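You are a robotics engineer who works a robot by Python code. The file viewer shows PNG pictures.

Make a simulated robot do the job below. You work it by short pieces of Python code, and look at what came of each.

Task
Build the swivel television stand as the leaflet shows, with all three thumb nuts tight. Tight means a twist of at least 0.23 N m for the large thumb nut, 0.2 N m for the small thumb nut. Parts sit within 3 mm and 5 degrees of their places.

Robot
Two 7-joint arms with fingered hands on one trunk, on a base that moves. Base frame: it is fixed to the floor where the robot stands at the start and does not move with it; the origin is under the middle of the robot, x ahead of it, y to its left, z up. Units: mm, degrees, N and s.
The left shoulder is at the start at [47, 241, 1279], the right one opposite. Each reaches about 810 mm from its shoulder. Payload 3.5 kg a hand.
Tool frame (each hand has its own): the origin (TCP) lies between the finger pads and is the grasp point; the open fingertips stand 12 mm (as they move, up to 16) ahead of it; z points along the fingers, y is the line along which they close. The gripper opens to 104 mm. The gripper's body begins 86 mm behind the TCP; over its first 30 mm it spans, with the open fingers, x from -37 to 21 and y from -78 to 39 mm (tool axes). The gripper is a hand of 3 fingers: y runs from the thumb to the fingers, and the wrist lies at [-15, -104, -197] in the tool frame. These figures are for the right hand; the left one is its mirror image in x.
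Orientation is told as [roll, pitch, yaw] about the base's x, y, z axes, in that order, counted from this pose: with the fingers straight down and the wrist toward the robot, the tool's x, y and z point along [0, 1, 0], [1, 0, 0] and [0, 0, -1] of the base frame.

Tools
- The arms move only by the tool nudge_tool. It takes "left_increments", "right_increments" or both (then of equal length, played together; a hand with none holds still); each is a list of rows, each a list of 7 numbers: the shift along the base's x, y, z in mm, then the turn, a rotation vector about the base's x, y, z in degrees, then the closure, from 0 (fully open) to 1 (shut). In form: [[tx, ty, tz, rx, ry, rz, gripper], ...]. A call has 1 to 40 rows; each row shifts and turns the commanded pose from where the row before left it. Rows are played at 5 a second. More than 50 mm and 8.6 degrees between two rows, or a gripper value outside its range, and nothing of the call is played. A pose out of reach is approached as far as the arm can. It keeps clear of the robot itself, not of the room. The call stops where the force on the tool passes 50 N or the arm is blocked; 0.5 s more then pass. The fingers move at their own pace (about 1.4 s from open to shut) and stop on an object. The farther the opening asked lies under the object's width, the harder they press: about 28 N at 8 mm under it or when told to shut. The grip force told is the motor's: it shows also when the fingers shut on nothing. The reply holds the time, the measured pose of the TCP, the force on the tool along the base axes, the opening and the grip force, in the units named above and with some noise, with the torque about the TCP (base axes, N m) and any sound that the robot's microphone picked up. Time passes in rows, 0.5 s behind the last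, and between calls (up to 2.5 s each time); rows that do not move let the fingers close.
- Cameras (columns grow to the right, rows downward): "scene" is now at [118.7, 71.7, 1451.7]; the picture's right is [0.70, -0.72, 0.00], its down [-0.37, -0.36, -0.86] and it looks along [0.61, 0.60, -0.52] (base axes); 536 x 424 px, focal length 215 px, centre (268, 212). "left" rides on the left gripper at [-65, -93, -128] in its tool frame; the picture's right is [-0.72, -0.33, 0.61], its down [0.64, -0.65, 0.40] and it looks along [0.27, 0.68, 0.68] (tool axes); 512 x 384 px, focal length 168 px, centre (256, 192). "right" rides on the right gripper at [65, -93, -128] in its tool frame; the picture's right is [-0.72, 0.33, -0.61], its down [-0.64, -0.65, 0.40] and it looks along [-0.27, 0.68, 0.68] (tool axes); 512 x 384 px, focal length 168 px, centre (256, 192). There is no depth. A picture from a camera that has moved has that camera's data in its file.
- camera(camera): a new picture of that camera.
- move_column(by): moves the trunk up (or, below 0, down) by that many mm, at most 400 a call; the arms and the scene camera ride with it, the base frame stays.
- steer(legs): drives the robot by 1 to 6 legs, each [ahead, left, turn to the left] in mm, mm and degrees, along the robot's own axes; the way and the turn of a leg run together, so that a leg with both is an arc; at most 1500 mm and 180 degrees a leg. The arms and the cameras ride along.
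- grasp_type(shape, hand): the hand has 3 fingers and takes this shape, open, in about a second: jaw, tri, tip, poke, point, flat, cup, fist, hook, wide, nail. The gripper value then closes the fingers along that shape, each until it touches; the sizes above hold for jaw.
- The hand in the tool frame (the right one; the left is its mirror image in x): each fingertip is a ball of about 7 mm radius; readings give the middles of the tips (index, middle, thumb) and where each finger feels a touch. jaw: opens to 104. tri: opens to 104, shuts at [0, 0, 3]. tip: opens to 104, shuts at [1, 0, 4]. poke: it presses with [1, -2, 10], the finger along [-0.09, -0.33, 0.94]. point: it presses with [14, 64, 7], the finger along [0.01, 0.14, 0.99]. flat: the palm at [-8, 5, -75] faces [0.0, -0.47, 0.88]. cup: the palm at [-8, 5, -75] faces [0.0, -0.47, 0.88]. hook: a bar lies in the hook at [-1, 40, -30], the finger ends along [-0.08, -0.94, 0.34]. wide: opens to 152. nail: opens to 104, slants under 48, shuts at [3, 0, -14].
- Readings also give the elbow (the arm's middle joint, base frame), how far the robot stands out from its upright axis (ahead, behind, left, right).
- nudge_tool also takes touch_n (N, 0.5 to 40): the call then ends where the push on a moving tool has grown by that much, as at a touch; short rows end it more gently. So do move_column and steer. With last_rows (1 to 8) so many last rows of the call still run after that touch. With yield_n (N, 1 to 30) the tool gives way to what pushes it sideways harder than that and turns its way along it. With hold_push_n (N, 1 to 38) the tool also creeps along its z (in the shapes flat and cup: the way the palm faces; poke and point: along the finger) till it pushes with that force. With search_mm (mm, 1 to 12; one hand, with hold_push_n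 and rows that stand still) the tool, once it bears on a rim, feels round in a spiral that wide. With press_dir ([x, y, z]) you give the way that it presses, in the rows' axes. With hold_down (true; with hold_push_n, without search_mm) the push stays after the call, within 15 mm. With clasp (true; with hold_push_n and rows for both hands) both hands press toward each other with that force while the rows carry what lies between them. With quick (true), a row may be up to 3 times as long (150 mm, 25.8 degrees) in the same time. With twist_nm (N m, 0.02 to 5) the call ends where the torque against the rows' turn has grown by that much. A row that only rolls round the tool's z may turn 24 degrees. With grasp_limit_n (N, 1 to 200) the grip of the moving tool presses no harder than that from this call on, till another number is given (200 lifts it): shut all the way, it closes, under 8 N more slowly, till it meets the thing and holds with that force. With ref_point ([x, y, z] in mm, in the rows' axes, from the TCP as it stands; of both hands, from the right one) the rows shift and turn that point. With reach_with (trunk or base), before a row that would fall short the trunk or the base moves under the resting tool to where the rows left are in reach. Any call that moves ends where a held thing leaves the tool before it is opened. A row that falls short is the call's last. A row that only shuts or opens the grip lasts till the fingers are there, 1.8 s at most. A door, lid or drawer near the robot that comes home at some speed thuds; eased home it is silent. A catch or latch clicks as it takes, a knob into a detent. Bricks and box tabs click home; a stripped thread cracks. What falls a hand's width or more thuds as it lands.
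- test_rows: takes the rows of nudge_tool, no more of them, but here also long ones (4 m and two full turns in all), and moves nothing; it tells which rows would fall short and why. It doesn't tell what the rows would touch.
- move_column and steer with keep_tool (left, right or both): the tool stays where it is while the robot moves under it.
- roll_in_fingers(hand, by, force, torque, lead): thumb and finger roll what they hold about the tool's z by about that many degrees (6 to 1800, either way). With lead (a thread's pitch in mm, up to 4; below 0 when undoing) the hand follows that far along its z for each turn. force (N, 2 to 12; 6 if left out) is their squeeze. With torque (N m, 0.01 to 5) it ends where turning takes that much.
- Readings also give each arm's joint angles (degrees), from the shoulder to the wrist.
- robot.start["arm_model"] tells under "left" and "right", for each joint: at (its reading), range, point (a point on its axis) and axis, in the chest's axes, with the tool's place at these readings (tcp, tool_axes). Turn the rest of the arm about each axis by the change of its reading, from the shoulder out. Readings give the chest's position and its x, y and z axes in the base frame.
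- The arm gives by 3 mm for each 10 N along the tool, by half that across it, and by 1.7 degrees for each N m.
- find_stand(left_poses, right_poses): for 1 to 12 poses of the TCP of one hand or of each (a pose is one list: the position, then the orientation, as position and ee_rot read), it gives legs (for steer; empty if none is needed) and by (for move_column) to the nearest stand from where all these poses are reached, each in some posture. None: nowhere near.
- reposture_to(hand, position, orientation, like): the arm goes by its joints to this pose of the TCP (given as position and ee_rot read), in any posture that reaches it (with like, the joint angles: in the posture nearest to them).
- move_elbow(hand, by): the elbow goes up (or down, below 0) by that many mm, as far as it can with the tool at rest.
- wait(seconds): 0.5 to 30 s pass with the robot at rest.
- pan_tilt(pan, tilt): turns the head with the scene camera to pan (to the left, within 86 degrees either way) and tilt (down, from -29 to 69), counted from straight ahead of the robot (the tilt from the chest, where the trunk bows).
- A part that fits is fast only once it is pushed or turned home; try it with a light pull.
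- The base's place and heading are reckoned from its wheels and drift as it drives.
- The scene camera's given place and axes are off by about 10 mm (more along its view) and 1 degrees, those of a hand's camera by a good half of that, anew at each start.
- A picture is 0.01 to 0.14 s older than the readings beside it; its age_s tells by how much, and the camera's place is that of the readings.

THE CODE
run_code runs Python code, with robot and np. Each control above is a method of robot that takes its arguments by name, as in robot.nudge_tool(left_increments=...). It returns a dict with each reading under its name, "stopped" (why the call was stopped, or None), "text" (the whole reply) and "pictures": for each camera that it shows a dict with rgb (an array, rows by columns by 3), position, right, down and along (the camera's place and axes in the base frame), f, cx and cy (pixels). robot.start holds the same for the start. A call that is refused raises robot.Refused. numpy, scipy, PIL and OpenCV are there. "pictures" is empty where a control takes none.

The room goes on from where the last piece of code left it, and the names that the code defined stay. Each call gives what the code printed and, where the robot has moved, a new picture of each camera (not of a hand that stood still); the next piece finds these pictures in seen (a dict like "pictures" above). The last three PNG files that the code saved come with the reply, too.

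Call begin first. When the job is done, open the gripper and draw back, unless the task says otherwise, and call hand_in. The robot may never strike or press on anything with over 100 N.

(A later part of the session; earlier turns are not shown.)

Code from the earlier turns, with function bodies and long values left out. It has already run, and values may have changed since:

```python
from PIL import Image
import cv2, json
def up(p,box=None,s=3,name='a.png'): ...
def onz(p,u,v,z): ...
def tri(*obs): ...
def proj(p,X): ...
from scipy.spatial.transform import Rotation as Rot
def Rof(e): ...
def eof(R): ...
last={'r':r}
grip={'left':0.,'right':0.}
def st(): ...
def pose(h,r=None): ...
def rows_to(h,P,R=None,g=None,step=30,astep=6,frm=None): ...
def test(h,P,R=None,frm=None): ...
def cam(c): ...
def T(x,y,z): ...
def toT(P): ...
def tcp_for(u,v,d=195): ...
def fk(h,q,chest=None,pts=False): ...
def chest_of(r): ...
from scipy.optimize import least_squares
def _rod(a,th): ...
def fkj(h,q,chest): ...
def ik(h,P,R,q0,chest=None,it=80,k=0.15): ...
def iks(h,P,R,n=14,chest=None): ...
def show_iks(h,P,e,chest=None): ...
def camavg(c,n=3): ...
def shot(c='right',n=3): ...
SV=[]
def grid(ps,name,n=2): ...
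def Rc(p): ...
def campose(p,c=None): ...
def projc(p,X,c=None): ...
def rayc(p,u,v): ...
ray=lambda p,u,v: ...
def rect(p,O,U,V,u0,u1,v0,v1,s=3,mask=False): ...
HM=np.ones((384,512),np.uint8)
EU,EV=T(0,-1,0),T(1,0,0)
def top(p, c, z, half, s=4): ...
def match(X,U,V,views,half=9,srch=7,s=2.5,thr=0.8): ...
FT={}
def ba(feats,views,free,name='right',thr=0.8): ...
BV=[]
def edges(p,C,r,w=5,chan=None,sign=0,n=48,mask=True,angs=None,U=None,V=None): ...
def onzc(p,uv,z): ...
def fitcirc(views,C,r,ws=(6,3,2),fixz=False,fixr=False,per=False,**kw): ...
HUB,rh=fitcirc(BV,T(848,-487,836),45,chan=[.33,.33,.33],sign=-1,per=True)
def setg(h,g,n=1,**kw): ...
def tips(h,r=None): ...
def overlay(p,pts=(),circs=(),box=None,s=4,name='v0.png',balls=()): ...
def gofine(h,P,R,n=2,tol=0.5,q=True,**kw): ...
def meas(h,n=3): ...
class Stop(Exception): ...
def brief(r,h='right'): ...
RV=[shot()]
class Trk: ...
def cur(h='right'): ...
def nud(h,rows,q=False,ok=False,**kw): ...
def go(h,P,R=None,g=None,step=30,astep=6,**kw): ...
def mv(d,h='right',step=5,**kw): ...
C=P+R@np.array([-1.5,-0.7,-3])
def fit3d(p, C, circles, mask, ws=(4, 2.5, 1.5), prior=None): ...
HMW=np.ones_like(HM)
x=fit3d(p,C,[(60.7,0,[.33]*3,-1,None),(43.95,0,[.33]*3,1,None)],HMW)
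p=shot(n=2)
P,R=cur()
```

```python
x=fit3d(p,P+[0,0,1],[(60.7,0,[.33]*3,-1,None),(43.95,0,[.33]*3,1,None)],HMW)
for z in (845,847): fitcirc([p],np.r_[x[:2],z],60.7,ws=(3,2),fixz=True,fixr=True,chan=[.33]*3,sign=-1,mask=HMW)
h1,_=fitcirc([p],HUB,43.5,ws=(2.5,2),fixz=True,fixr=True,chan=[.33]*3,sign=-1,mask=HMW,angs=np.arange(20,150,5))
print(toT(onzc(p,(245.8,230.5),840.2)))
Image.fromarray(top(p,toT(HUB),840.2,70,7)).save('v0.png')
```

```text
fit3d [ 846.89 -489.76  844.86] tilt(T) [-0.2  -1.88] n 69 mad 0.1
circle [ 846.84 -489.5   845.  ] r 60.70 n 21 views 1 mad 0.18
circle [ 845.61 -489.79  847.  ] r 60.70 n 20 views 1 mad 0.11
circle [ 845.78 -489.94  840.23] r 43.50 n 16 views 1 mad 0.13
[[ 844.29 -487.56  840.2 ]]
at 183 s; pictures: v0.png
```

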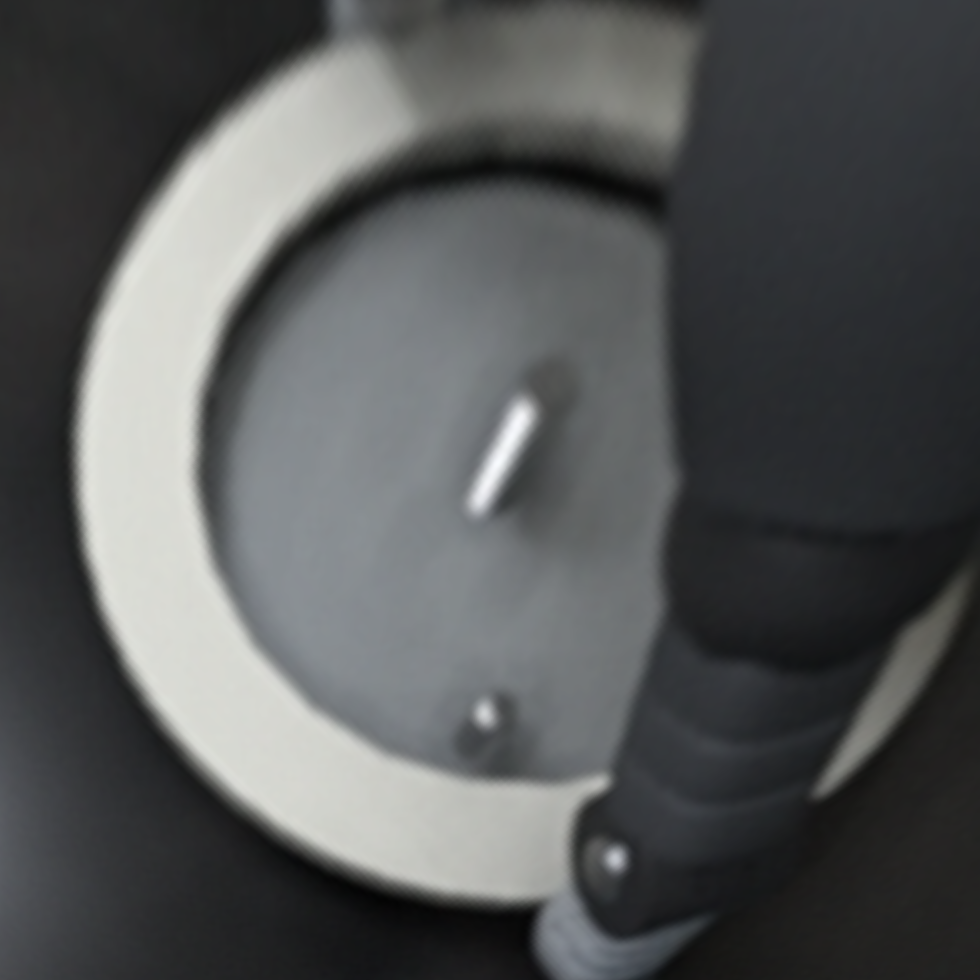

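```python
mv(T(-0.3,0.6,0.3))
setg('right',0.24); setg('right',0.17); setg('right',0.1)
mv([0,0,50],step=10)
BV2=[shot()]
go('right',T(900,-560,920),[0,0,50],q=True); BV2.append(shot())
go('right',T(870,-600,930),[0,0,90],q=True); BV2.append(shot())
grid([top(p,toT(HUB),HUB[2],70,3.6) for p in BV2],'v1.png',3)
```

```text
t 183.7 stop: None | T [ 843.1 -487.8  846. ] rot [0.1, 1.2, 69.6] F [-0.2, 0.8, 0.3] Tq [0.04, -0.01, 0.0] w 113.5 gf 4.4
   extra {'right_touch': [[6.4, 58.7, -1.8], [-10.4, 60.7, 2.6], [-1.5, -58.8, -1.9]]}
g 0.24 w 111.9 gf 0.1 [[8.0, 65.6, 0.0], [-10.4, 66.2, 0.7], [-1.2, -66.2, -1.1]] F [0.2, 1.0, 0.1]
g 0.17 w 126.1 gf 0.1 [[6.3, 69.1, -3.9], [-11.3, 71.1, -3.4], [-0.2, -71.4, -4.9]] F [0.3, 0.3, -0.6]
g 0.1 w 136.6 gf 0.1 [[5.8, 75.5, -8.5], [-11.4, 75.8, -5.7], [-0.3, -77.1, -7.4]] F [-0.1, -0.7, -0.8]
t 187.6 stop: None | T [ 842.6 -486.   897.9] rot [0.1, 1.4, 69.6] F [-0.4, -0.1, 0.3] Tq [-0.03, 0.03, 0.03] w 136.7 gf 0.1
at 191 s; pictures: scene, right, v1.png
```

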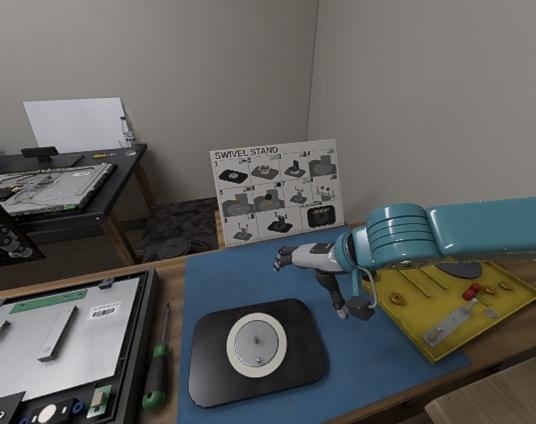

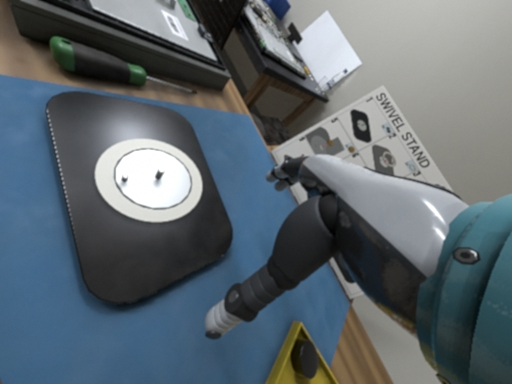

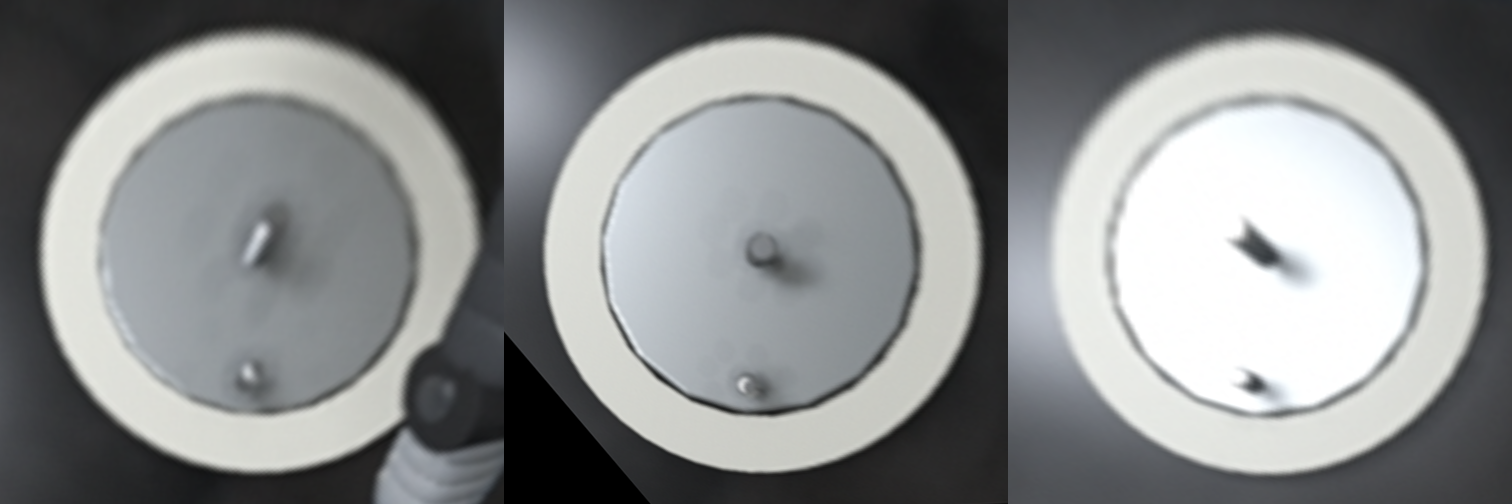

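```python
RB,_=fitcirc(BV2,HUB,60.7,chan=[.33]*3,sign=-1,mask=HMW,per=True)
for p in BV2[1:]: fit3d(p,RB,[(60.7,0,[.33]*3,-1,None)],HMW)
r=robot.grasp_type(shape='jaw',hand='right'); last['r']=r; grip['right']=0
go('right',T(880,-800,1010),[0,0,40],q=True)
TV_=[]
for P,e in [(T(900,-1080,1010),[0,0,-24]),(T(960,-1130,1010),[0,0,0]),(T(930,-1160,1010),[0,0,40])]:
    t=test('right',P,e,cur()).split('\n')[0]; print(t)
    if 'every row' not in t: continue
    r=go('right',P,e,q=True); TV_.append(shot()); print(toT(r['right_elbow']),r['right_joint angles'])
grid(TV_,'v0.png')
```

```text
circle [ 845.02 -489.76  839.76] r 60.62 n 127 views 3 mad 0.15
     [ 845.48 -490.03] 60.91 31
     [ 844.94 -489.63] 60.6 48
     [ 844.85 -489.92] 60.57 48
fit3d [ 844.95 -489.5   839.46] tilt(T) [-0.49  0.01] n 72 mad 0.05
fit3d [ 844.93 -489.57  839.05] tilt(T) [-0.24 -0.47] n 72 mad 0.05
every row is in reach
[ 595.57 -937.75 1205.9 ] [114.8, 53.3, -105.8, 67.6, 63.2, -85.0, 83.2]
every row is in reach
[ 657.3  -904.88 1187.5 ] [107.5, 40.9, -98.0, 31.2, 73.6, -63.8, 38.8]
right hand would fall short: row 5 (row 5: the arm is stretched; short by 7.0 mm and 7.0 degrees; the last pose is in reach with the trunk moved by -100.0 mm; with reach_with the robot looks for a place from which the rows are in reach)
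at 198 s; pictures: scene, right, v0.png
```

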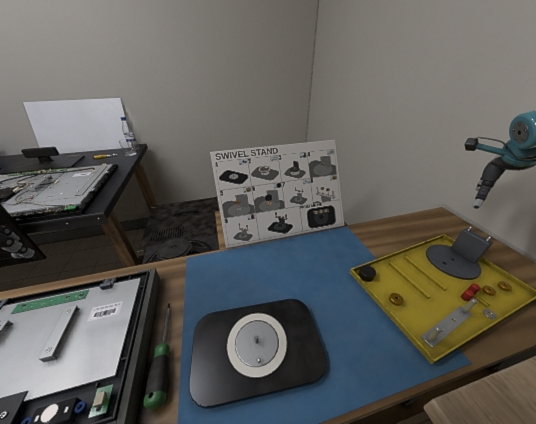

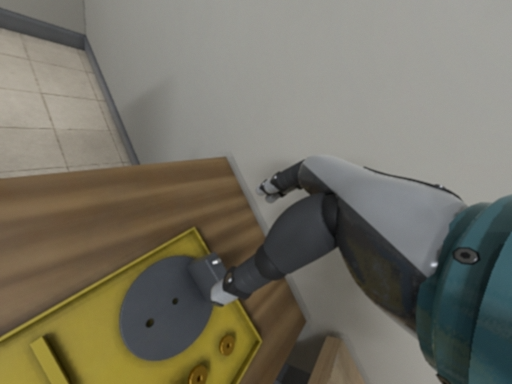

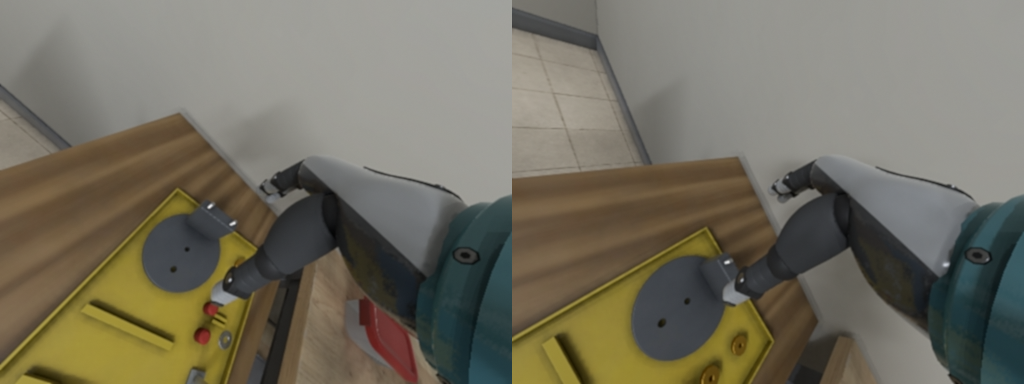

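```python
def zoom(p,X,half=32,s=8,pts=(),circs=(),label=''):
    uv=projc(p,X); u0=int(np.clip(round(uv[0])-half,0,p['rgb'].shape[1]-2*half)); v0=int(np.clip(round(uv[1])-half,0,p['rgb'].shape[0]-2*half))
    im=overlay(p,pts,circs,(u0,v0,u0+2*half,v0+2*half),s,None)
    for u in range((u0//10+1)*10,u0+2*half,10):
        x=int((u-u0)*s); cv2.line(im,(x,0),(x,8),(255,255,0),1); cv2.putText(im,str(u),(x-12,20),0,0.38,(255,255,0),1)
    for v in range((v0//10+1)*10,v0+2*half,10):
        y=int((v-v0)*s); cv2.line(im,(0,y),(8,y),(255,255,0),1); cv2.putText(im,str(v),(10,y+4),0,0.38,(255,255,0),1)
    cv2.putText(im,f'{label} o=({u0},{v0})',(40,im.shape[0]-8),0,0.45,(0,255,255),1)
    return im
NV=[SV[0],SV[1],SV[2],SV[3],TV_[0],RV[1]]
grid([zoom(p,T(912,-1130,890),label=str(i)) for i,p in enumerate(NV)],'v0.png',3)
```

```text
at 198 s; pictures: v0.png
```

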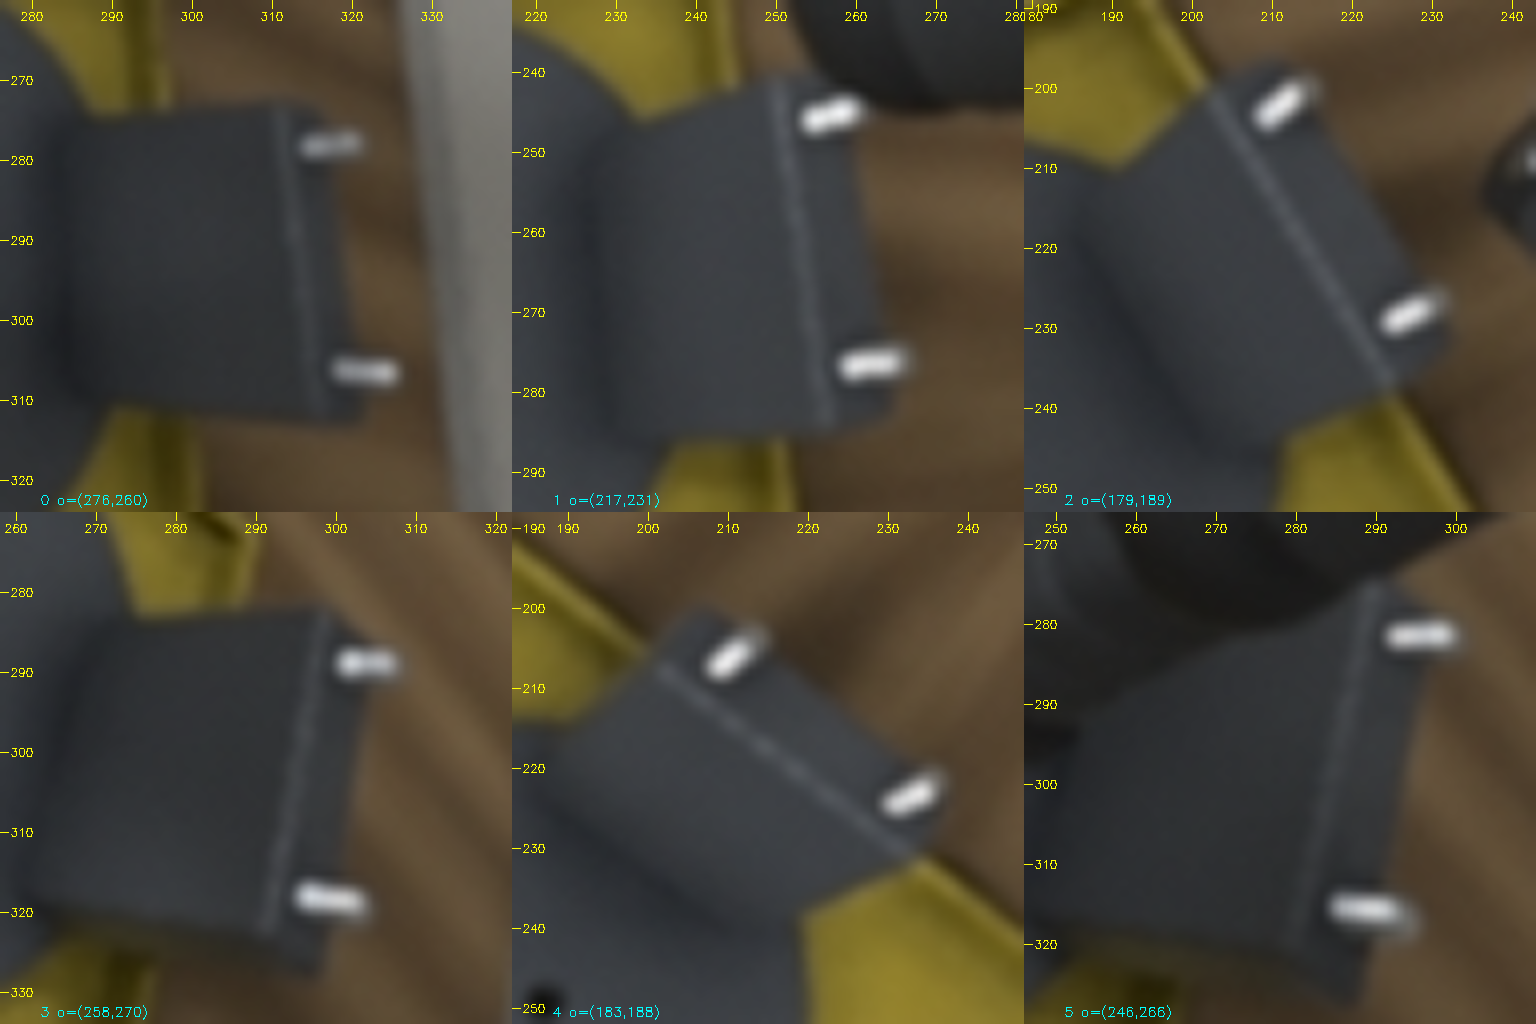

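```python
org=[(276,260),(217,231),(179,189),(258,270),(183,188),(246,266)]
def pk(views,org,pts,s=8,W=512,n=3):
    obs=[]
    for x,y in pts:
        i=int(x//W)+n*int(y//W); obs.append((views[i],org[i][0]+(x%W)/s,org[i][1]+(y%W)/s))
    X,e=tri(*obs); print(toT(X),e); return X
sA=pk(NV,org,[(356,142),(855,109),(1303,92),(392,663),(752,641),(1449,636)])
sB=pk(NV,org,[(392,374),(900,362),(1435,303),(362,905),(932,786),(1405,916)])
sAb=pk(NV,org,[(308,147),(810,122),(1266,118),(345,662),(716,670),(1396,636)])
sBb=pk(NV,org,[(340,369),(848,366),(1391,323),(304,896),(892,805),(1338,906)])
cA=pk(NV,org,[(281,103),(776,78),(1208,88),(325,607),(655,662),(1376,578)])
cB=pk(NV,org,[(319,425),(829,433),(1393,392),(266,937),(918,862),(1290,955)])
cC=pk(NV,org,[(362,420),(897,412),(1455,345),(318,980),(950,815),(1358,1010)])
H0,_=fitcirc(SV[:4]+[SV[6],TV_[0],TV_[1]],FT['h0']*0+T(907.2,-1084.8,832.5),4.5,ws=(3,2),chan=[.33]*3,sign=1,mask=False)
H1,_=fitcirc(SV[:4]+[SV[6],TV_[0],TV_[1]],T(903.6,-1049.5,832.5),5,ws=(3,2),chan=[.33]*3,sign=1,mask=False)
```

```text
[  935.82 -1129.79   921.8 ] [0.8, 0.7, 1.2, 0.6, 0.2, 0.9]
[  889.96 -1134.49   922.95] [0.9, 0.6, 1.1, 0.7, 0.9, 1.5]
[  935.57 -1128.12   909.6 ] [0.6, 1.0, 1.0, 0.2, 0.7, 1.3]
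[  890.22 -1133.74   909.11] [0.3, 0.8, 0.6, 0.9, 0.9, 1.2]
[  944.91 -1122.57   905.77] [0.0, 0.9, 0.7, 0.5, 0.8, 1.0]
[  879.01 -1128.47   907.57] [1.1, 0.4, 0.8, 0.6, 0.4, 1.6]
[  880.42 -1143.07   909.27] [2.0, 1.2, 1.7, 1.3, 2.7, 1.5]
circle [  907.86 -1086.84   831.83] r 3.69 n 336 views 7 mad 0.39
circle [  903.96 -1051.13   831.94] r 4.31 n 336 views 7 mad 0.43
at 198 s; pictures: none, as the robot has not moved
```

```python
print('table corner',toT(onzc(TV_[0],(181,113),820)))
NECK=T(912.8,-1131.2,908)
Rg=Rof([0,0,-23.7]); Pg=NECK-Rg@np.array([-1.5,0,0]); Pg[2]=884
print(test('right',Pg,Rg,cur()))
go('right',Pg+[0,0,100],Rg,g=0.45,q=True,grasp_limit_n=200)
go('right',Pg+[0,0,55],Rg,q=True)
go('right',Pg,Rg,step=5,touch_n=3)
p=shot(); overlay(p,[H0,H1,NECK,sA,sB],[(H0,63)],(150,130,380,384),4,balls=tips('right')); print(last['r']['right_joint angles'])
```

```text
table corner [[ 1139.97 -1325.67   820.  ]]
every row is in reach
right fingertips at the last pose, as now bent (base frame): [[1492.0, 210.0, 882.0], [1487.0, 193.0, 881.0], [1382.0, 251.0, 883.0]]
t 202.8 stop: None | T [  916.3 -1130.9   883.1] rot [0.0, -0.1, -23.4] F [0.3, 0.2, -0.3] Tq [-0.01, 0.0, 0.0] w 56.2 gf 0.0
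[97.5, 44.6, -107.7, 43.0, 65.6, -63.9, 78.6]
at 203 s; pictures: scene, right, v0.png
```

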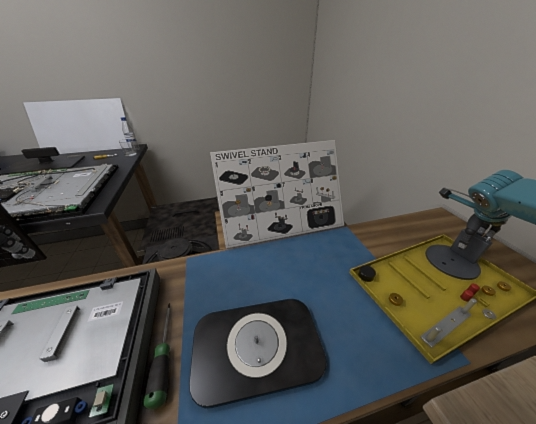

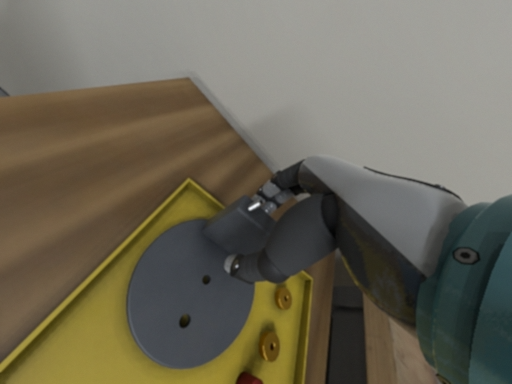

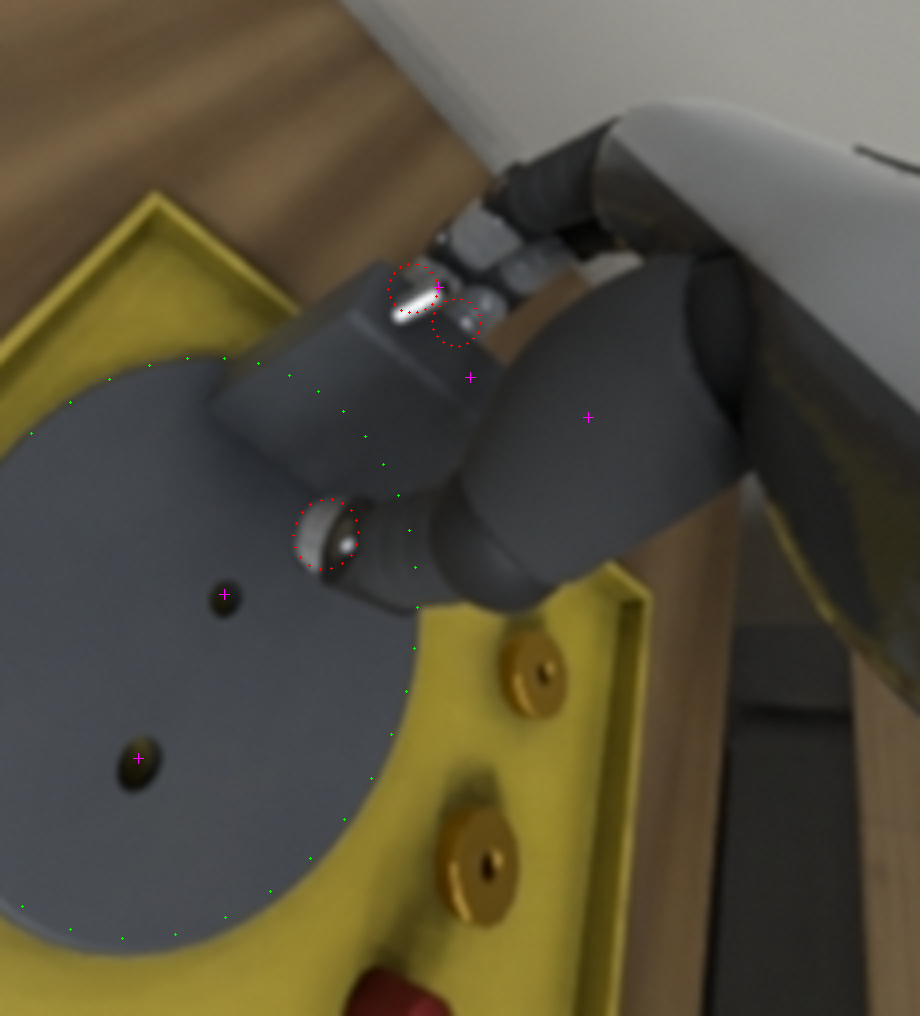

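```python
r=robot.wait(seconds=1); last['r']=r; print(r.get('right_mean force'))
setg('right',0.7)
r=setg('right',1.0,3); print(r.get('right_touch'),r['right_wrist_torque'])
pT0=shot(); PT0=cur()
r=mv([0,0,15],step=3)
pT1=shot(); PT1=cur()
r=robot.wait(seconds=3); last['r']=r; brief(r)
pT2=shot()
grid([cv2.resize(p['rgb'][170:384,110:324],None,fx=2.4,fy=2.4,interpolation=cv2.INTER_CUBIC) for p in (pT0,pT1,pT2)],'v0.png',3)
```

```text
[-0.01, -0.08, -0.19]
g 0.7 w 29.9 gf 0.0 [[6.2, 22.6, 4.1], [-11.3, 23.3, 4.6], [-0.2, -23.0, 2.9]] F [0.6, 0.4, -0.4]
g 1.0 w 11.6 gf 27.9 [[11.6, 12.5, 3.7], [-10.3, 14.6, 3.9], [0.1, -15.3, 2.9]] F [-0.5, 0.2, -0.5]
[[11.0, 8.0, 4.1], [-9.6, 11.7, 3.7], [-0.2, -11.2, 3.1]] [-0.01, 0.02, -0.03]
t 208.1 stop: None | T [  914.5 -1131.1   898.9] rot [0.0, -0.2, -23.4] F [-0.2, 0.2, -3.6] Tq [-0.04, -0.06, -0.03] w 11.1 gf 27.5
   extra {'right_touch': [[5.6, 9.5, 4.3], [-10.0, 7.7, 2.6], [3.7, -11.5, 2.4]]}
t 211.1 stop: None | T [  914.4 -1131.    898.6] rot [0.0, -0.2, -23.4] F [1.3, -0.5, -3.0] Tq [0.0, -0.11, 0.0] w 11.5 gf 27.6
   extra {'right_mean force': [-0.18, 0.15, -2.61], 'right_touch': [[5.5, 9.8, 4.5], [-9.5, 9.0, 4.4], [1.1, -10.2, 3.0]]}
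at 211 s; pictures: scene, right, v0.png
```

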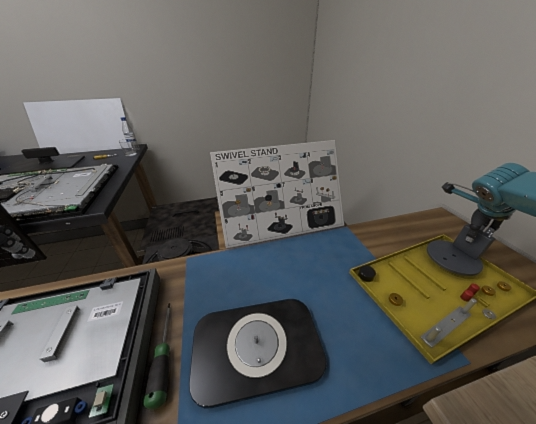

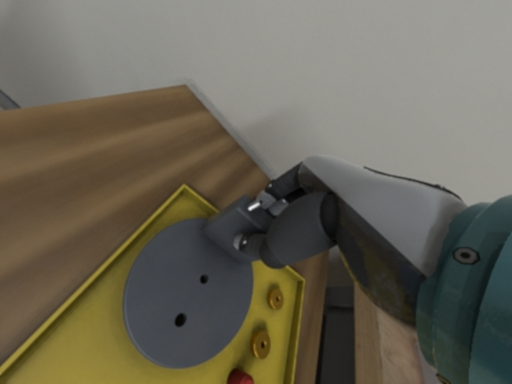

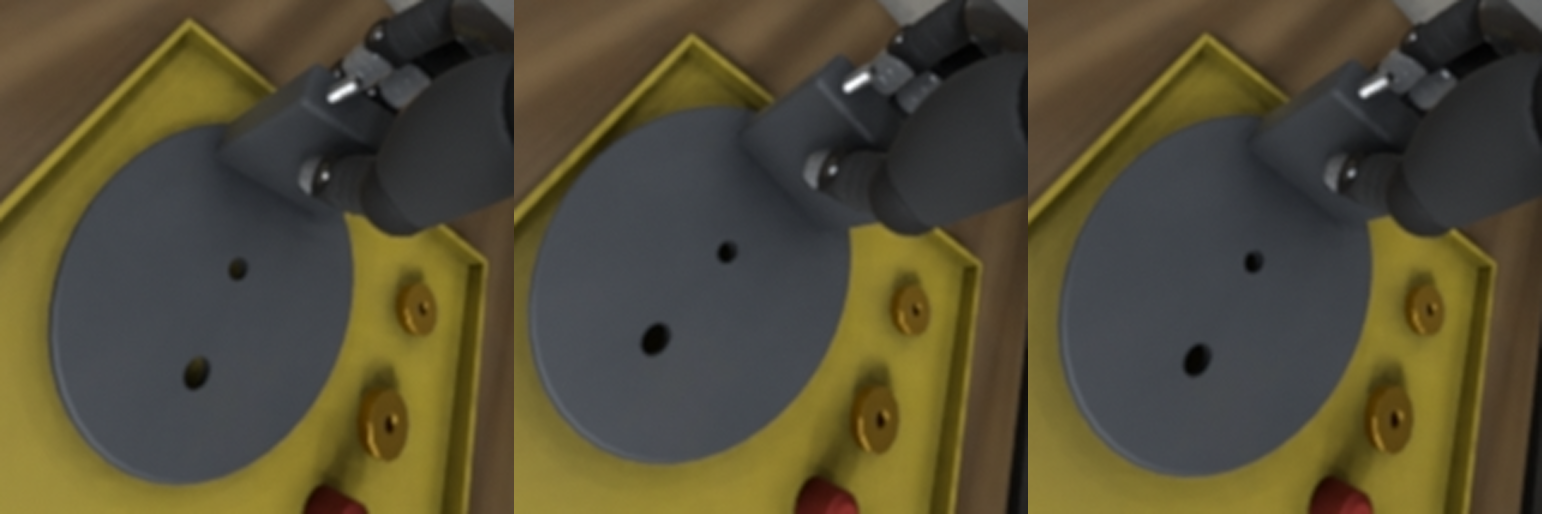

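```python
def blob(p,uv,w=7,sign=1):
    g=p['rgb'].astype(float).mean(2); u,v=uv
    for it in range(3):
        u0,v0=int(round(u))-w,int(round(v))-w; a=g[v0:v0+2*w,u0:u0+2*w]*sign
        b=np.clip(np.median(a)-a,0,None); b=np.clip(b-0.35*b.max(),0,None)
        yy,xx=np.mgrid[:2*w,:2*w]; u=u0+(b*xx).sum()/b.sum()+.5; v=v0+(b*yy).sum()/b.sum()+.5
    return np.array([u,v])
def watch(n=6,dt=0.5):
    for i in range(n):
        r=robot.wait(seconds=dt); last['r']=r; p=shot(n=1)
        print(r['time_s'],r['right_grip_width'],r['right_grip_force'],r['right_fingertips'],blob(p,(204,279),10),blob(p,(180,320),12))
    return p
p=watch(8)
```

```text
211.6 11.5 27.8 [[6.1, 13.2, 4.1], [-9.1, 13.9, 3.6], [0.5, -14.9, 2.6]] [203.67 279.53] [180.18 320.24]
212.1 11.5 27.9 [[6.1, 13.2, 4.1], [-9.1, 13.9, 3.6], [0.5, -14.9, 2.6]] [203.68 279.51] [180.17 320.24]
212.6 11.5 27.7 [[6.1, 13.2, 4.1], [-9.1, 13.9, 3.6], [0.5, -14.9, 2.6]] [203.67 279.51] [180.19 320.26]
213.2 11.5 27.3 [[6.1, 13.2, 4.1], [-9.1, 13.9, 3.6], [0.5, -14.9, 2.6]] [203.67 279.51] [180.18 320.26]
213.7 11.5 27.9 [[6.1, 13.2, 4.1], [-9.1, 13.9, 3.6], [0.5, -14.9, 2.6]] [203.68 279.51] [180.17 320.27]
214.2 11.0 28.0 [[5.5, 14.0, 4.9], [-9.9, 13.0, 3.8], [-0.4, -15.1, 2.9]] [203.86 279.32] [178.98 318.86]
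214.7 10.3 27.9 [[8.7, 10.0, 3.5], [-9.7, 16.9, 5.6], [-3.9, -14.5, 3.4]] [214.81 285.19] [202.44 322.5 ]
215.2 10.1 28.0 [[3.3, 12.4, 4.1], [-11.0, 13.3, 3.8], [1.2, -16.1, 2.9]] [205.39 280.58] [181.25 320.45]
at 215 s; pictures: scene
```

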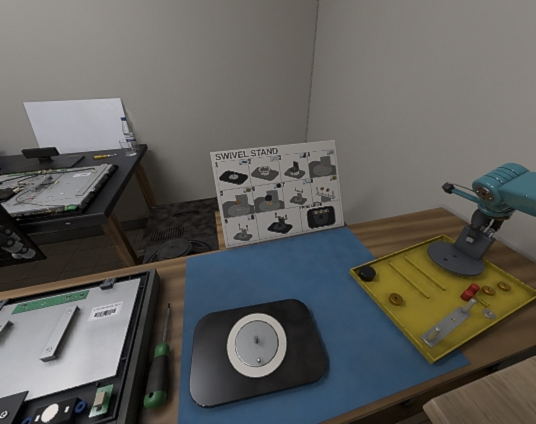

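```python
setg('right',1.0,2,grasp_limit_n=14)
r=mv([0,0,-18],step=1.5,touch_n=3,ok=True)
setg('right',0.7)
p=shot(); pT=p
a=onzc(p,blob(p,(206,280),10),832)[0]; b=onzc(p,blob(p,(184,320),12),832)[0]; print(toT(a),toT(b),np.linalg.norm(a-b),np.degrees(np.arctan2(*(a-b)[[1,0]])),toT(cur()[0]))
overlay(p,[a,b],[(a,63)],(110,130,340,384),4,balls=tips('right'));
```

```text
g 1.0 w 11.6 gf 15.1 [[7.1, 13.0, 3.2], [-10.0, 13.3, 3.9], [0.8, -15.6, 2.6]] F [0.5, 0.2, -1.9]
t 219.1 stop: stopped in row 12 (right hand): the force on the tool changed by as much as was asked; the commanded pose now lies on the row's line, as far along as the tool got | T [  915.7 -1130.8   882.6] rot [0.1, -0.2, -23.3] F [-0.1, 0.5, -1.5] Tq [-0.01, -0.03, 0.0] w 13.0 gf 14.2
   extra {'right_touch': [[6.0, 8.7, 4.0], [-9.5, 8.6, 4.7], [-0.1, -10.8, 3.5]]}
g 0.7 w 29.6 gf 0.0 [[5.9, 23.1, 4.2], [-11.3, 22.9, 3.8], [0.2, -24.1, 2.9]] F [-0.1, 0.0, 0.2]
[  907.73 -1085.06   832.  ] [  905.32 -1048.4    832.  ] 36.72920759225207 -26.24413774401642 [  915.66 -1130.77   882.6 ]
at 220 s; pictures: scene, right, v0.png
```

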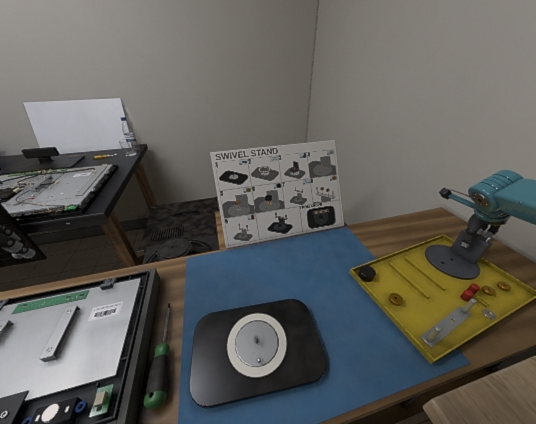

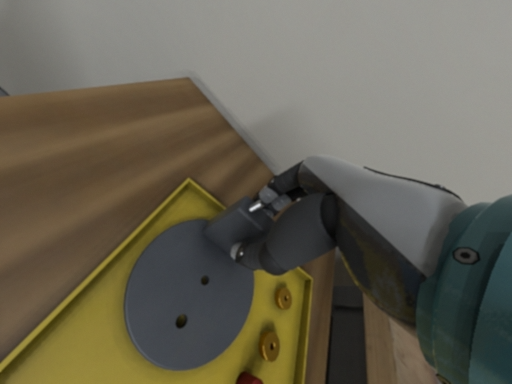

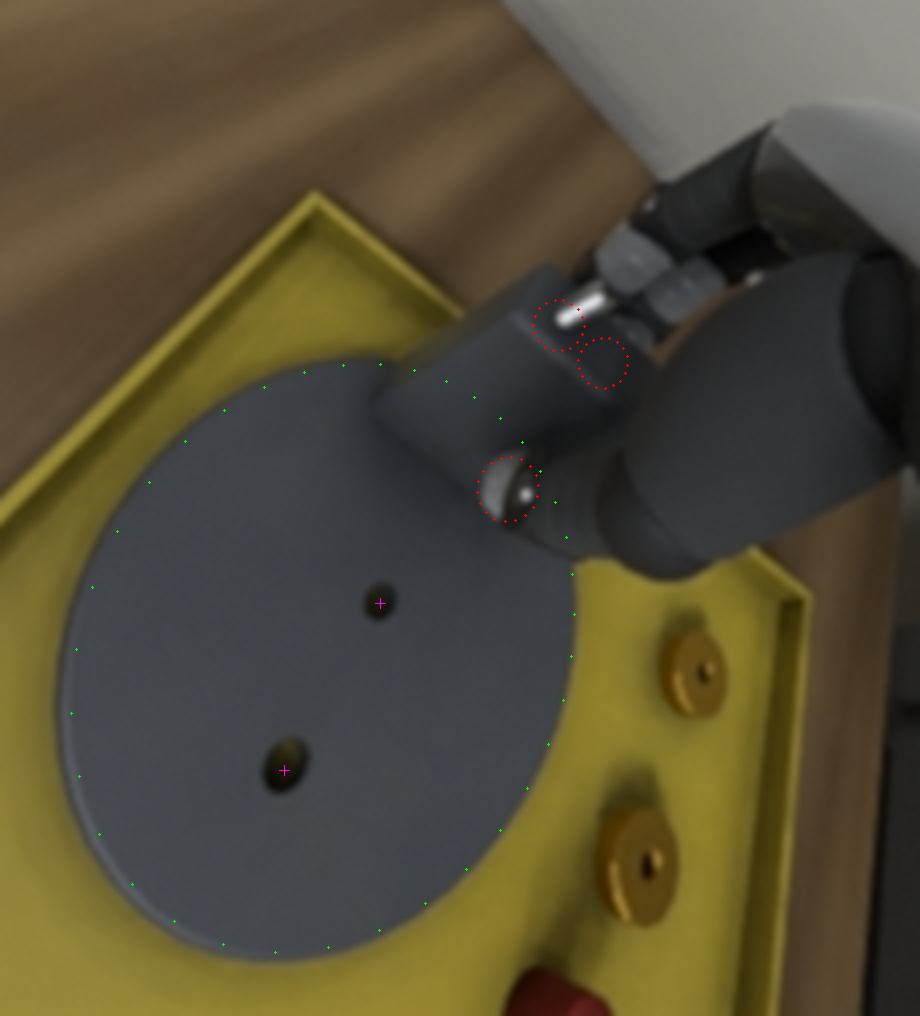

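```python
P,R=cur(); go('right',P+T(-3.3,0.8,1),[0,0,-26],q=True)
r=setg('right',1.0,3,grasp_limit_n=14); print(r.get('right_touch'))
pT0=shot(); PT0=cur(); print(blob(pT0,(204,279),10),blob(pT0,(180,320),12))
r=mv([0,0,12],step=3)
p=watch(14)
```

```text
g 1.0 w 14.1 gf 14.1 [[5.8, 13.8, 4.4], [-11.4, 14.5, 4.5], [0.1, -15.8, 3.8]] F [0.3, -0.1, 0.6]
[[6.5, 8.6, 3.9], [-10.7, 9.5, 3.8], [0.3, -11.2, 2.5]]
[203.47 280.09] [181.08 322.58]
t 223.7 stop: None | T [  912.7 -1131.3   894.7] rot [-0.1, 0.3, -26.3] F [0.3, -0.1, -2.1] Tq [-0.01, -0.05, 0.02] w 13.9 gf 14.6
   extra {'right_touch': [[5.6, 9.1, 3.4], [-11.0, 9.0, 4.5], [0.0, -11.5, 3.4]]}
224.2 13.9 14.0 [[6.6, 13.6, 3.5], [-11.4, 14.5, 4.5], [0.1, -15.8, 3.8]] [203.23 278.48] [181.34 319.16]
224.7 13.9 14.6 [[6.6, 13.6, 3.5], [-11.4, 14.5, 4.5], [0.1, -15.8, 3.8]] [203.25 278.48] [181.36 319.16]
225.2 13.9 13.9 [[6.6, 13.6, 3.5], [-11.4, 14.5, 4.5], [0.1, -15.8, 3.8]] [203.26 278.51] [181.35 319.17]
225.8 13.9 14.2 [[6.6, 13.6, 3.5], [-11.4, 14.5, 4.5], [0.1, -15.8, 3.8]] [203.24 278.5 ] [181.36 319.18]
226.3 13.9 14.3 [[6.6, 13.6, 3.5], [-11.4, 14.5, 4.5], [0.1, -15.8, 3.8]] [203.28 278.51] [181.36 319.16]
226.8 13.8 14.1 [[5.5, 13.2, 3.7], [-11.4, 14.5, 4.5], [0.1, -15.8, 3.8]] [203.21 278.39] [181.02 318.91]
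227.3 13.8 13.9 [[4.7, 13.4, 3.8], [-11.4, 14.5, 4.5], [0.1, -15.8, 3.8]] [203.15 278.33] [180.72 318.73]
227.8 13.8 13.6 [[4.7, 13.4, 3.8], [-11.4, 14.5, 4.5], [0.1, -15.8, 3.8]] [203.13 278.32] [180.73 318.71]
228.3 13.8 13.5 [[4.7, 13.4, 3.8], [-11.4, 14.5, 4.5], [0.1, -15.8, 3.8]] [203.11 278.34] [180.72 318.73]
228.8 13.8 14.2 [[4.7, 13.4, 3.8], [-11.4, 14.5, 4.5], [0.1, -15.8, 3.8]] [203.12 278.33] [180.73 318.72]
229.3 13.8 14.5 [[4.7, 13.4, 3.8], [-11.4, 14.5, 4.5], [0.1, -15.8, 3.8]] [203.15 278.32] [180.72 318.73]
229.8 13.8 14.3 [[4.7, 13.4, 3.8], [-11.4, 14.5, 4.5], [0.1, -15.8, 3.8]] [203.14 278.31] [180.72 318.71]
230.3 13.8 14.4 [[4.7, 13.4, 3.8], [-11.4, 14.5, 4.5], [0.1, -15.8, 3.8]] [203.13 278.31] [180.73 318.71]
230.8 13.8 13.9 [[4.7, 13.4, 3.8], [-11.4, 14.5, 4.5], [0.1, -15.8, 3.8]] [203.1  278.32] [180.73 318.74]
at 231 s; pictures: scene, right
```

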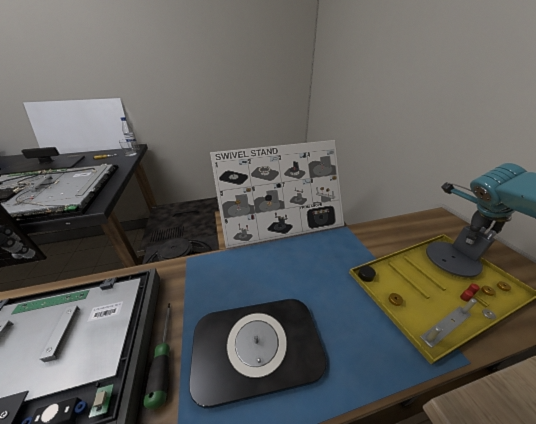

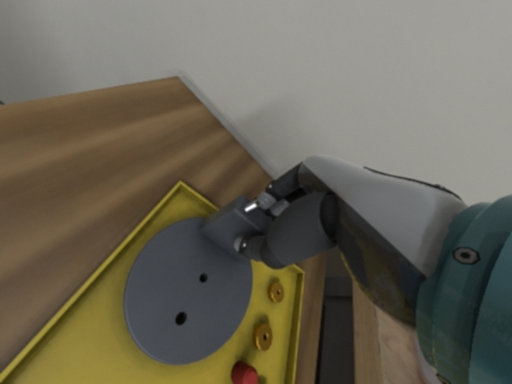

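```python
P,R=cur()
go('right',[P[0],P[1],935],None,step=8,q=True)
go('right',T(915,-900,935),[0,0,5],step=15,astep=2.5,q=True)
go('right',T(900,-700,940),[0,0,40],step=15,astep=2.5,q=True)
go('right',T(891,-600,940),[0,0,55],step=12,astep=2.5)
pA=shot(); PA=cur(); print(last['r']['right_joint angles'],blob(pA,(204,279),10),blob(pA,(180,320),12))
up(pA,None,2,'v0.png')
```

```text
t 241.7 stop: None | T [ 891.9 -599.5  939.2] rot [-0.1, -0.2, 55.1] F [-0.4, -0.8, -3.4] Tq [0.06, -0.02, -0.01] w 13.9 gf 14.2
   extra {'right_touch': [[5.9, 9.3, 3.5], [-10.2, 9.1, 3.5], [0.4, -10.9, 3.9]]}
[108.8, 30.0, -103.4, 123.2, 53.8, -75.8, 90.4] [203.61 277.45] [181.84 317.68]
at 242 s; pictures: scene, right, v0.png
```

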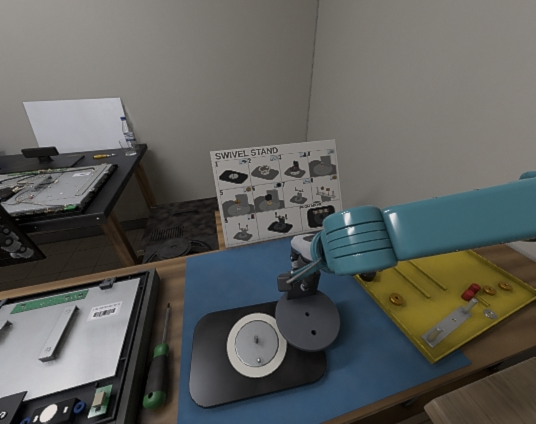

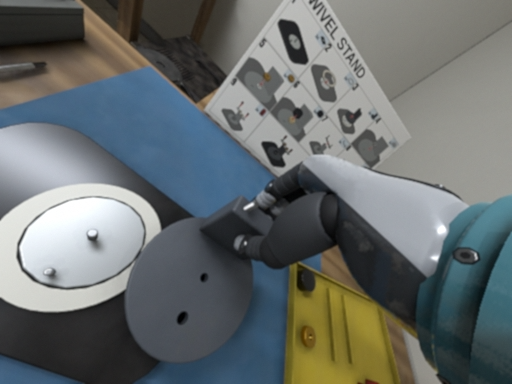

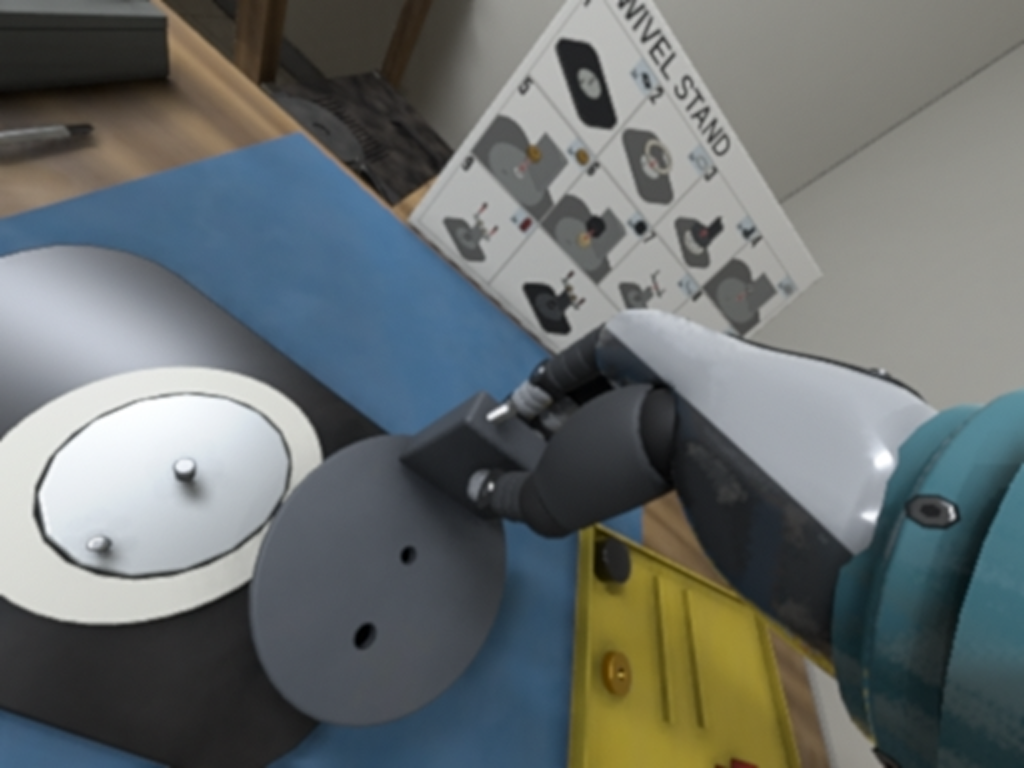

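```python
def tocam(p,X): o,R,c=campose(p); return (np.asarray(X)-o)@R
def fromcam(p,Y): o,R,c=campose(p); return o+np.asarray(Y)@R.T
# reference: turntable resting in the tray, held (pT0)
a0=onzc(pT0,blob(pT0,(204,279),7),832)[0]; b0=onzc(pT0,blob(pT0,(181,322),9),832)[0]; print('hole spacing',np.linalg.norm(a0-b0))
cc,rd=fitcirc([pT0],a0,65,ws=(3,2),fixz=True,chan=[0.5,0.5,-1],sign=1,mask=False,angs=np.arange(-20,200,5))
print(toT(a0),toT(PT0[0]))
def ttpose(p,angs=np.arange(0,360,6),verbose=True):
    # features in the reference picture's camera frame
    piv=tocam(pT0,PT0[0]+PT0[1]@np.array([-1,-1,3.7])); Y=tocam(pT0,np.array([a0,b0,cc])); up0=campose(pT0)[1].T@[0,0,1.]
    obs=np.array([blob(p,(204,278),7),blob(p,(181,318),9)])
    def tr(x):
        R=Rot.from_rotvec(x[:3],degrees=True).as_matrix(); return fromcam(p,(Y-piv)@R.T+piv+x[3:]),campose(p)[1]@R@up0
    def res(x):
        W,N=tr(x); return np.r_[(projc(p,W[:2])-obs).ravel()/0.15,x[3:]/0.4,x[:3]/10]
    s=least_squares(res,np.zeros(6)); W,N=tr(s.x)
    if verbose: print('centre',toT(W[0]),'pinhole',toT(W[1]),'normal(T,deg)',np.degrees(toT(N)[:2]),'yaw',np.degrees(np.arctan2(*(W[0]-W[1])[[1,0]])).round(2),s.x)
    return W,N
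W,N=ttpose(pA)
U=np.cross(EV,N); U/=np.linalg.norm(U); V=np.cross(N,U)
Image.fromarray(overlay(pA,[W[2]+rd*(U*np.cos(t)+V*np.sin(t)) for t in np.linspace(0,6.28,24)]+list(W[:2]),[],(0,170,280,384),4,None)).save('v0.png')
hA,_=fitcirc([pA],RB,60.6,ws=(4,2),fixz=True,chan=[.33]*3,sign=-1,mask=False,angs=np.arange(40,320,5))
print('stud top',toT(onzc(pA,(92.3,233.5),862)),'pin top',toT(onzc(pA,(49,271.5),850)), toT(PA[0]))
```

```text
hole spacing 36.658414456472215
circle [  908.51 -1082.77   832.  ] r 64.79 n 34 views 1 mad 0.10
[  907.61 -1082.63   832.  ] [  912.02 -1129.32   883.7 ]
centre [ 847.4  -597.4   883.89] pinhole [ 810.91 -595.07  881.16] normal(T,deg) [-4.33 -0.78] yaw 56.36 [ 3.96  1.72  1.06 -0.4   0.43  0.02]
circle [ 844.55 -489.86  839.76] r 60.58 n 43 views 1 mad 0.08
stud top [[ 843.61 -489.88  862.  ]] pin top [[ 808.93 -485.94  850.  ]] [ 891.23 -599.86  939.8 ]
at 242 s; pictures: v0.png
```

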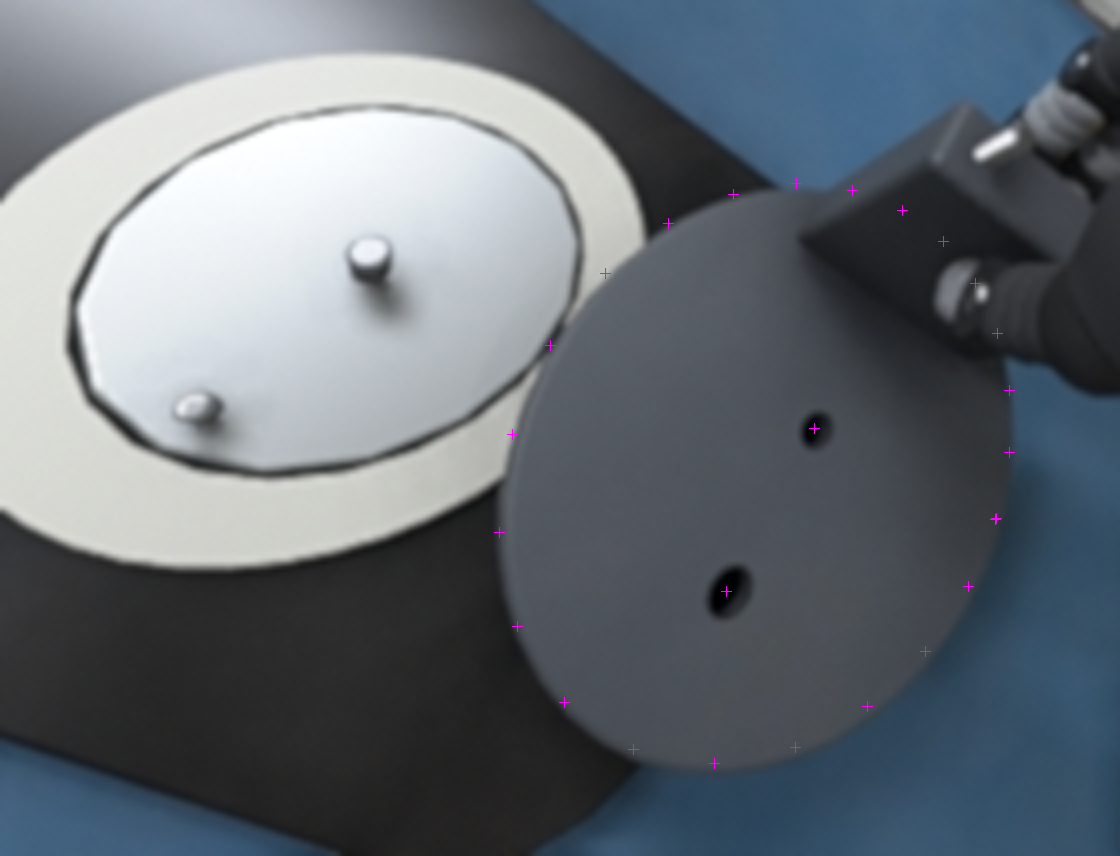

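```python
def height_of(p,Xplane,C):  # point seen at Xplane lies on the vertical through C: its height
    o=campose(p)[0]; d=Xplane-o; t=((C-o)[:2]@d[:2])/(d[:2]@d[:2]); return (o+t*d)[2]
print('stud top z',height_of(BV[4],HUB+EU*5.5+EV*13.8,HUB),height_of(BV[0],HUB+EU*(-15.5)+EV*4,HUB+EV*(-1)), 'pin',height_of(BV[0],HUB+EU*(-11.5)+EV*(-36.5),HUB+EU*-3.3+EV*-37))
STUD=T(844.3,-489.8,862)
def place(h,Cnow,Rd,Cto,**kw):
    P,R=cur(h); return go(h,Cto+Rd@(P-Cnow),Rd@R,**kw)
ax=np.cross(N,[0,0,1.]); Rd=Rot.from_rotvec([0,0,54.5-56.36],degrees=True).as_matrix()@Rot.from_rotvec(ax*0.95).as_matrix()
place('right',W[0],Rd,W[0]+[0,0,2],astep=1.5)
pB=shot(); W,N=ttpose(pB); hB,_=fitcirc([pB],RB,60.6,ws=(4,2),fixz=True,chan=[.33]*3,sign=-1,mask=False,angs=np.arange(40,320,5))
print('stud top',toT(onzc(pB,projc(pB,STUD),862)))
overlay(pB,[STUD,W[0],W[1]],[],(0,170,280,384),4);
```

```text
stud top z 858.7434096619668 860.143097088881 pin 850.827252421276
t 242.7 stop: None | T [ 895.5 -599.6  939. ] rot [-1.1, 3.8, 53.2] F [0.1, 0.1, -2.9] Tq [0.06, 0.0, -0.02] w 13.9 gf 13.5
   extra {'right_touch': [[6.2, 9.0, 3.3], [-11.1, 10.0, 4.0], [-1.1, -10.0, 3.6]]}
centre [ 848.53 -596.3   886.26] pinhole [ 812.06 -592.63  885.92] normal(T,deg) [-0.62 -0.85] yaw 54.24 [ 4.22  1.53  1.53 -0.37  0.39  0.02]
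circle [ 845.95 -488.81  839.76] r 60.84 n 42 views 1 mad 0.07
stud top [[ 844.3 -489.8  862. ]]
at 243 s; pictures: scene, right, v0.png
```

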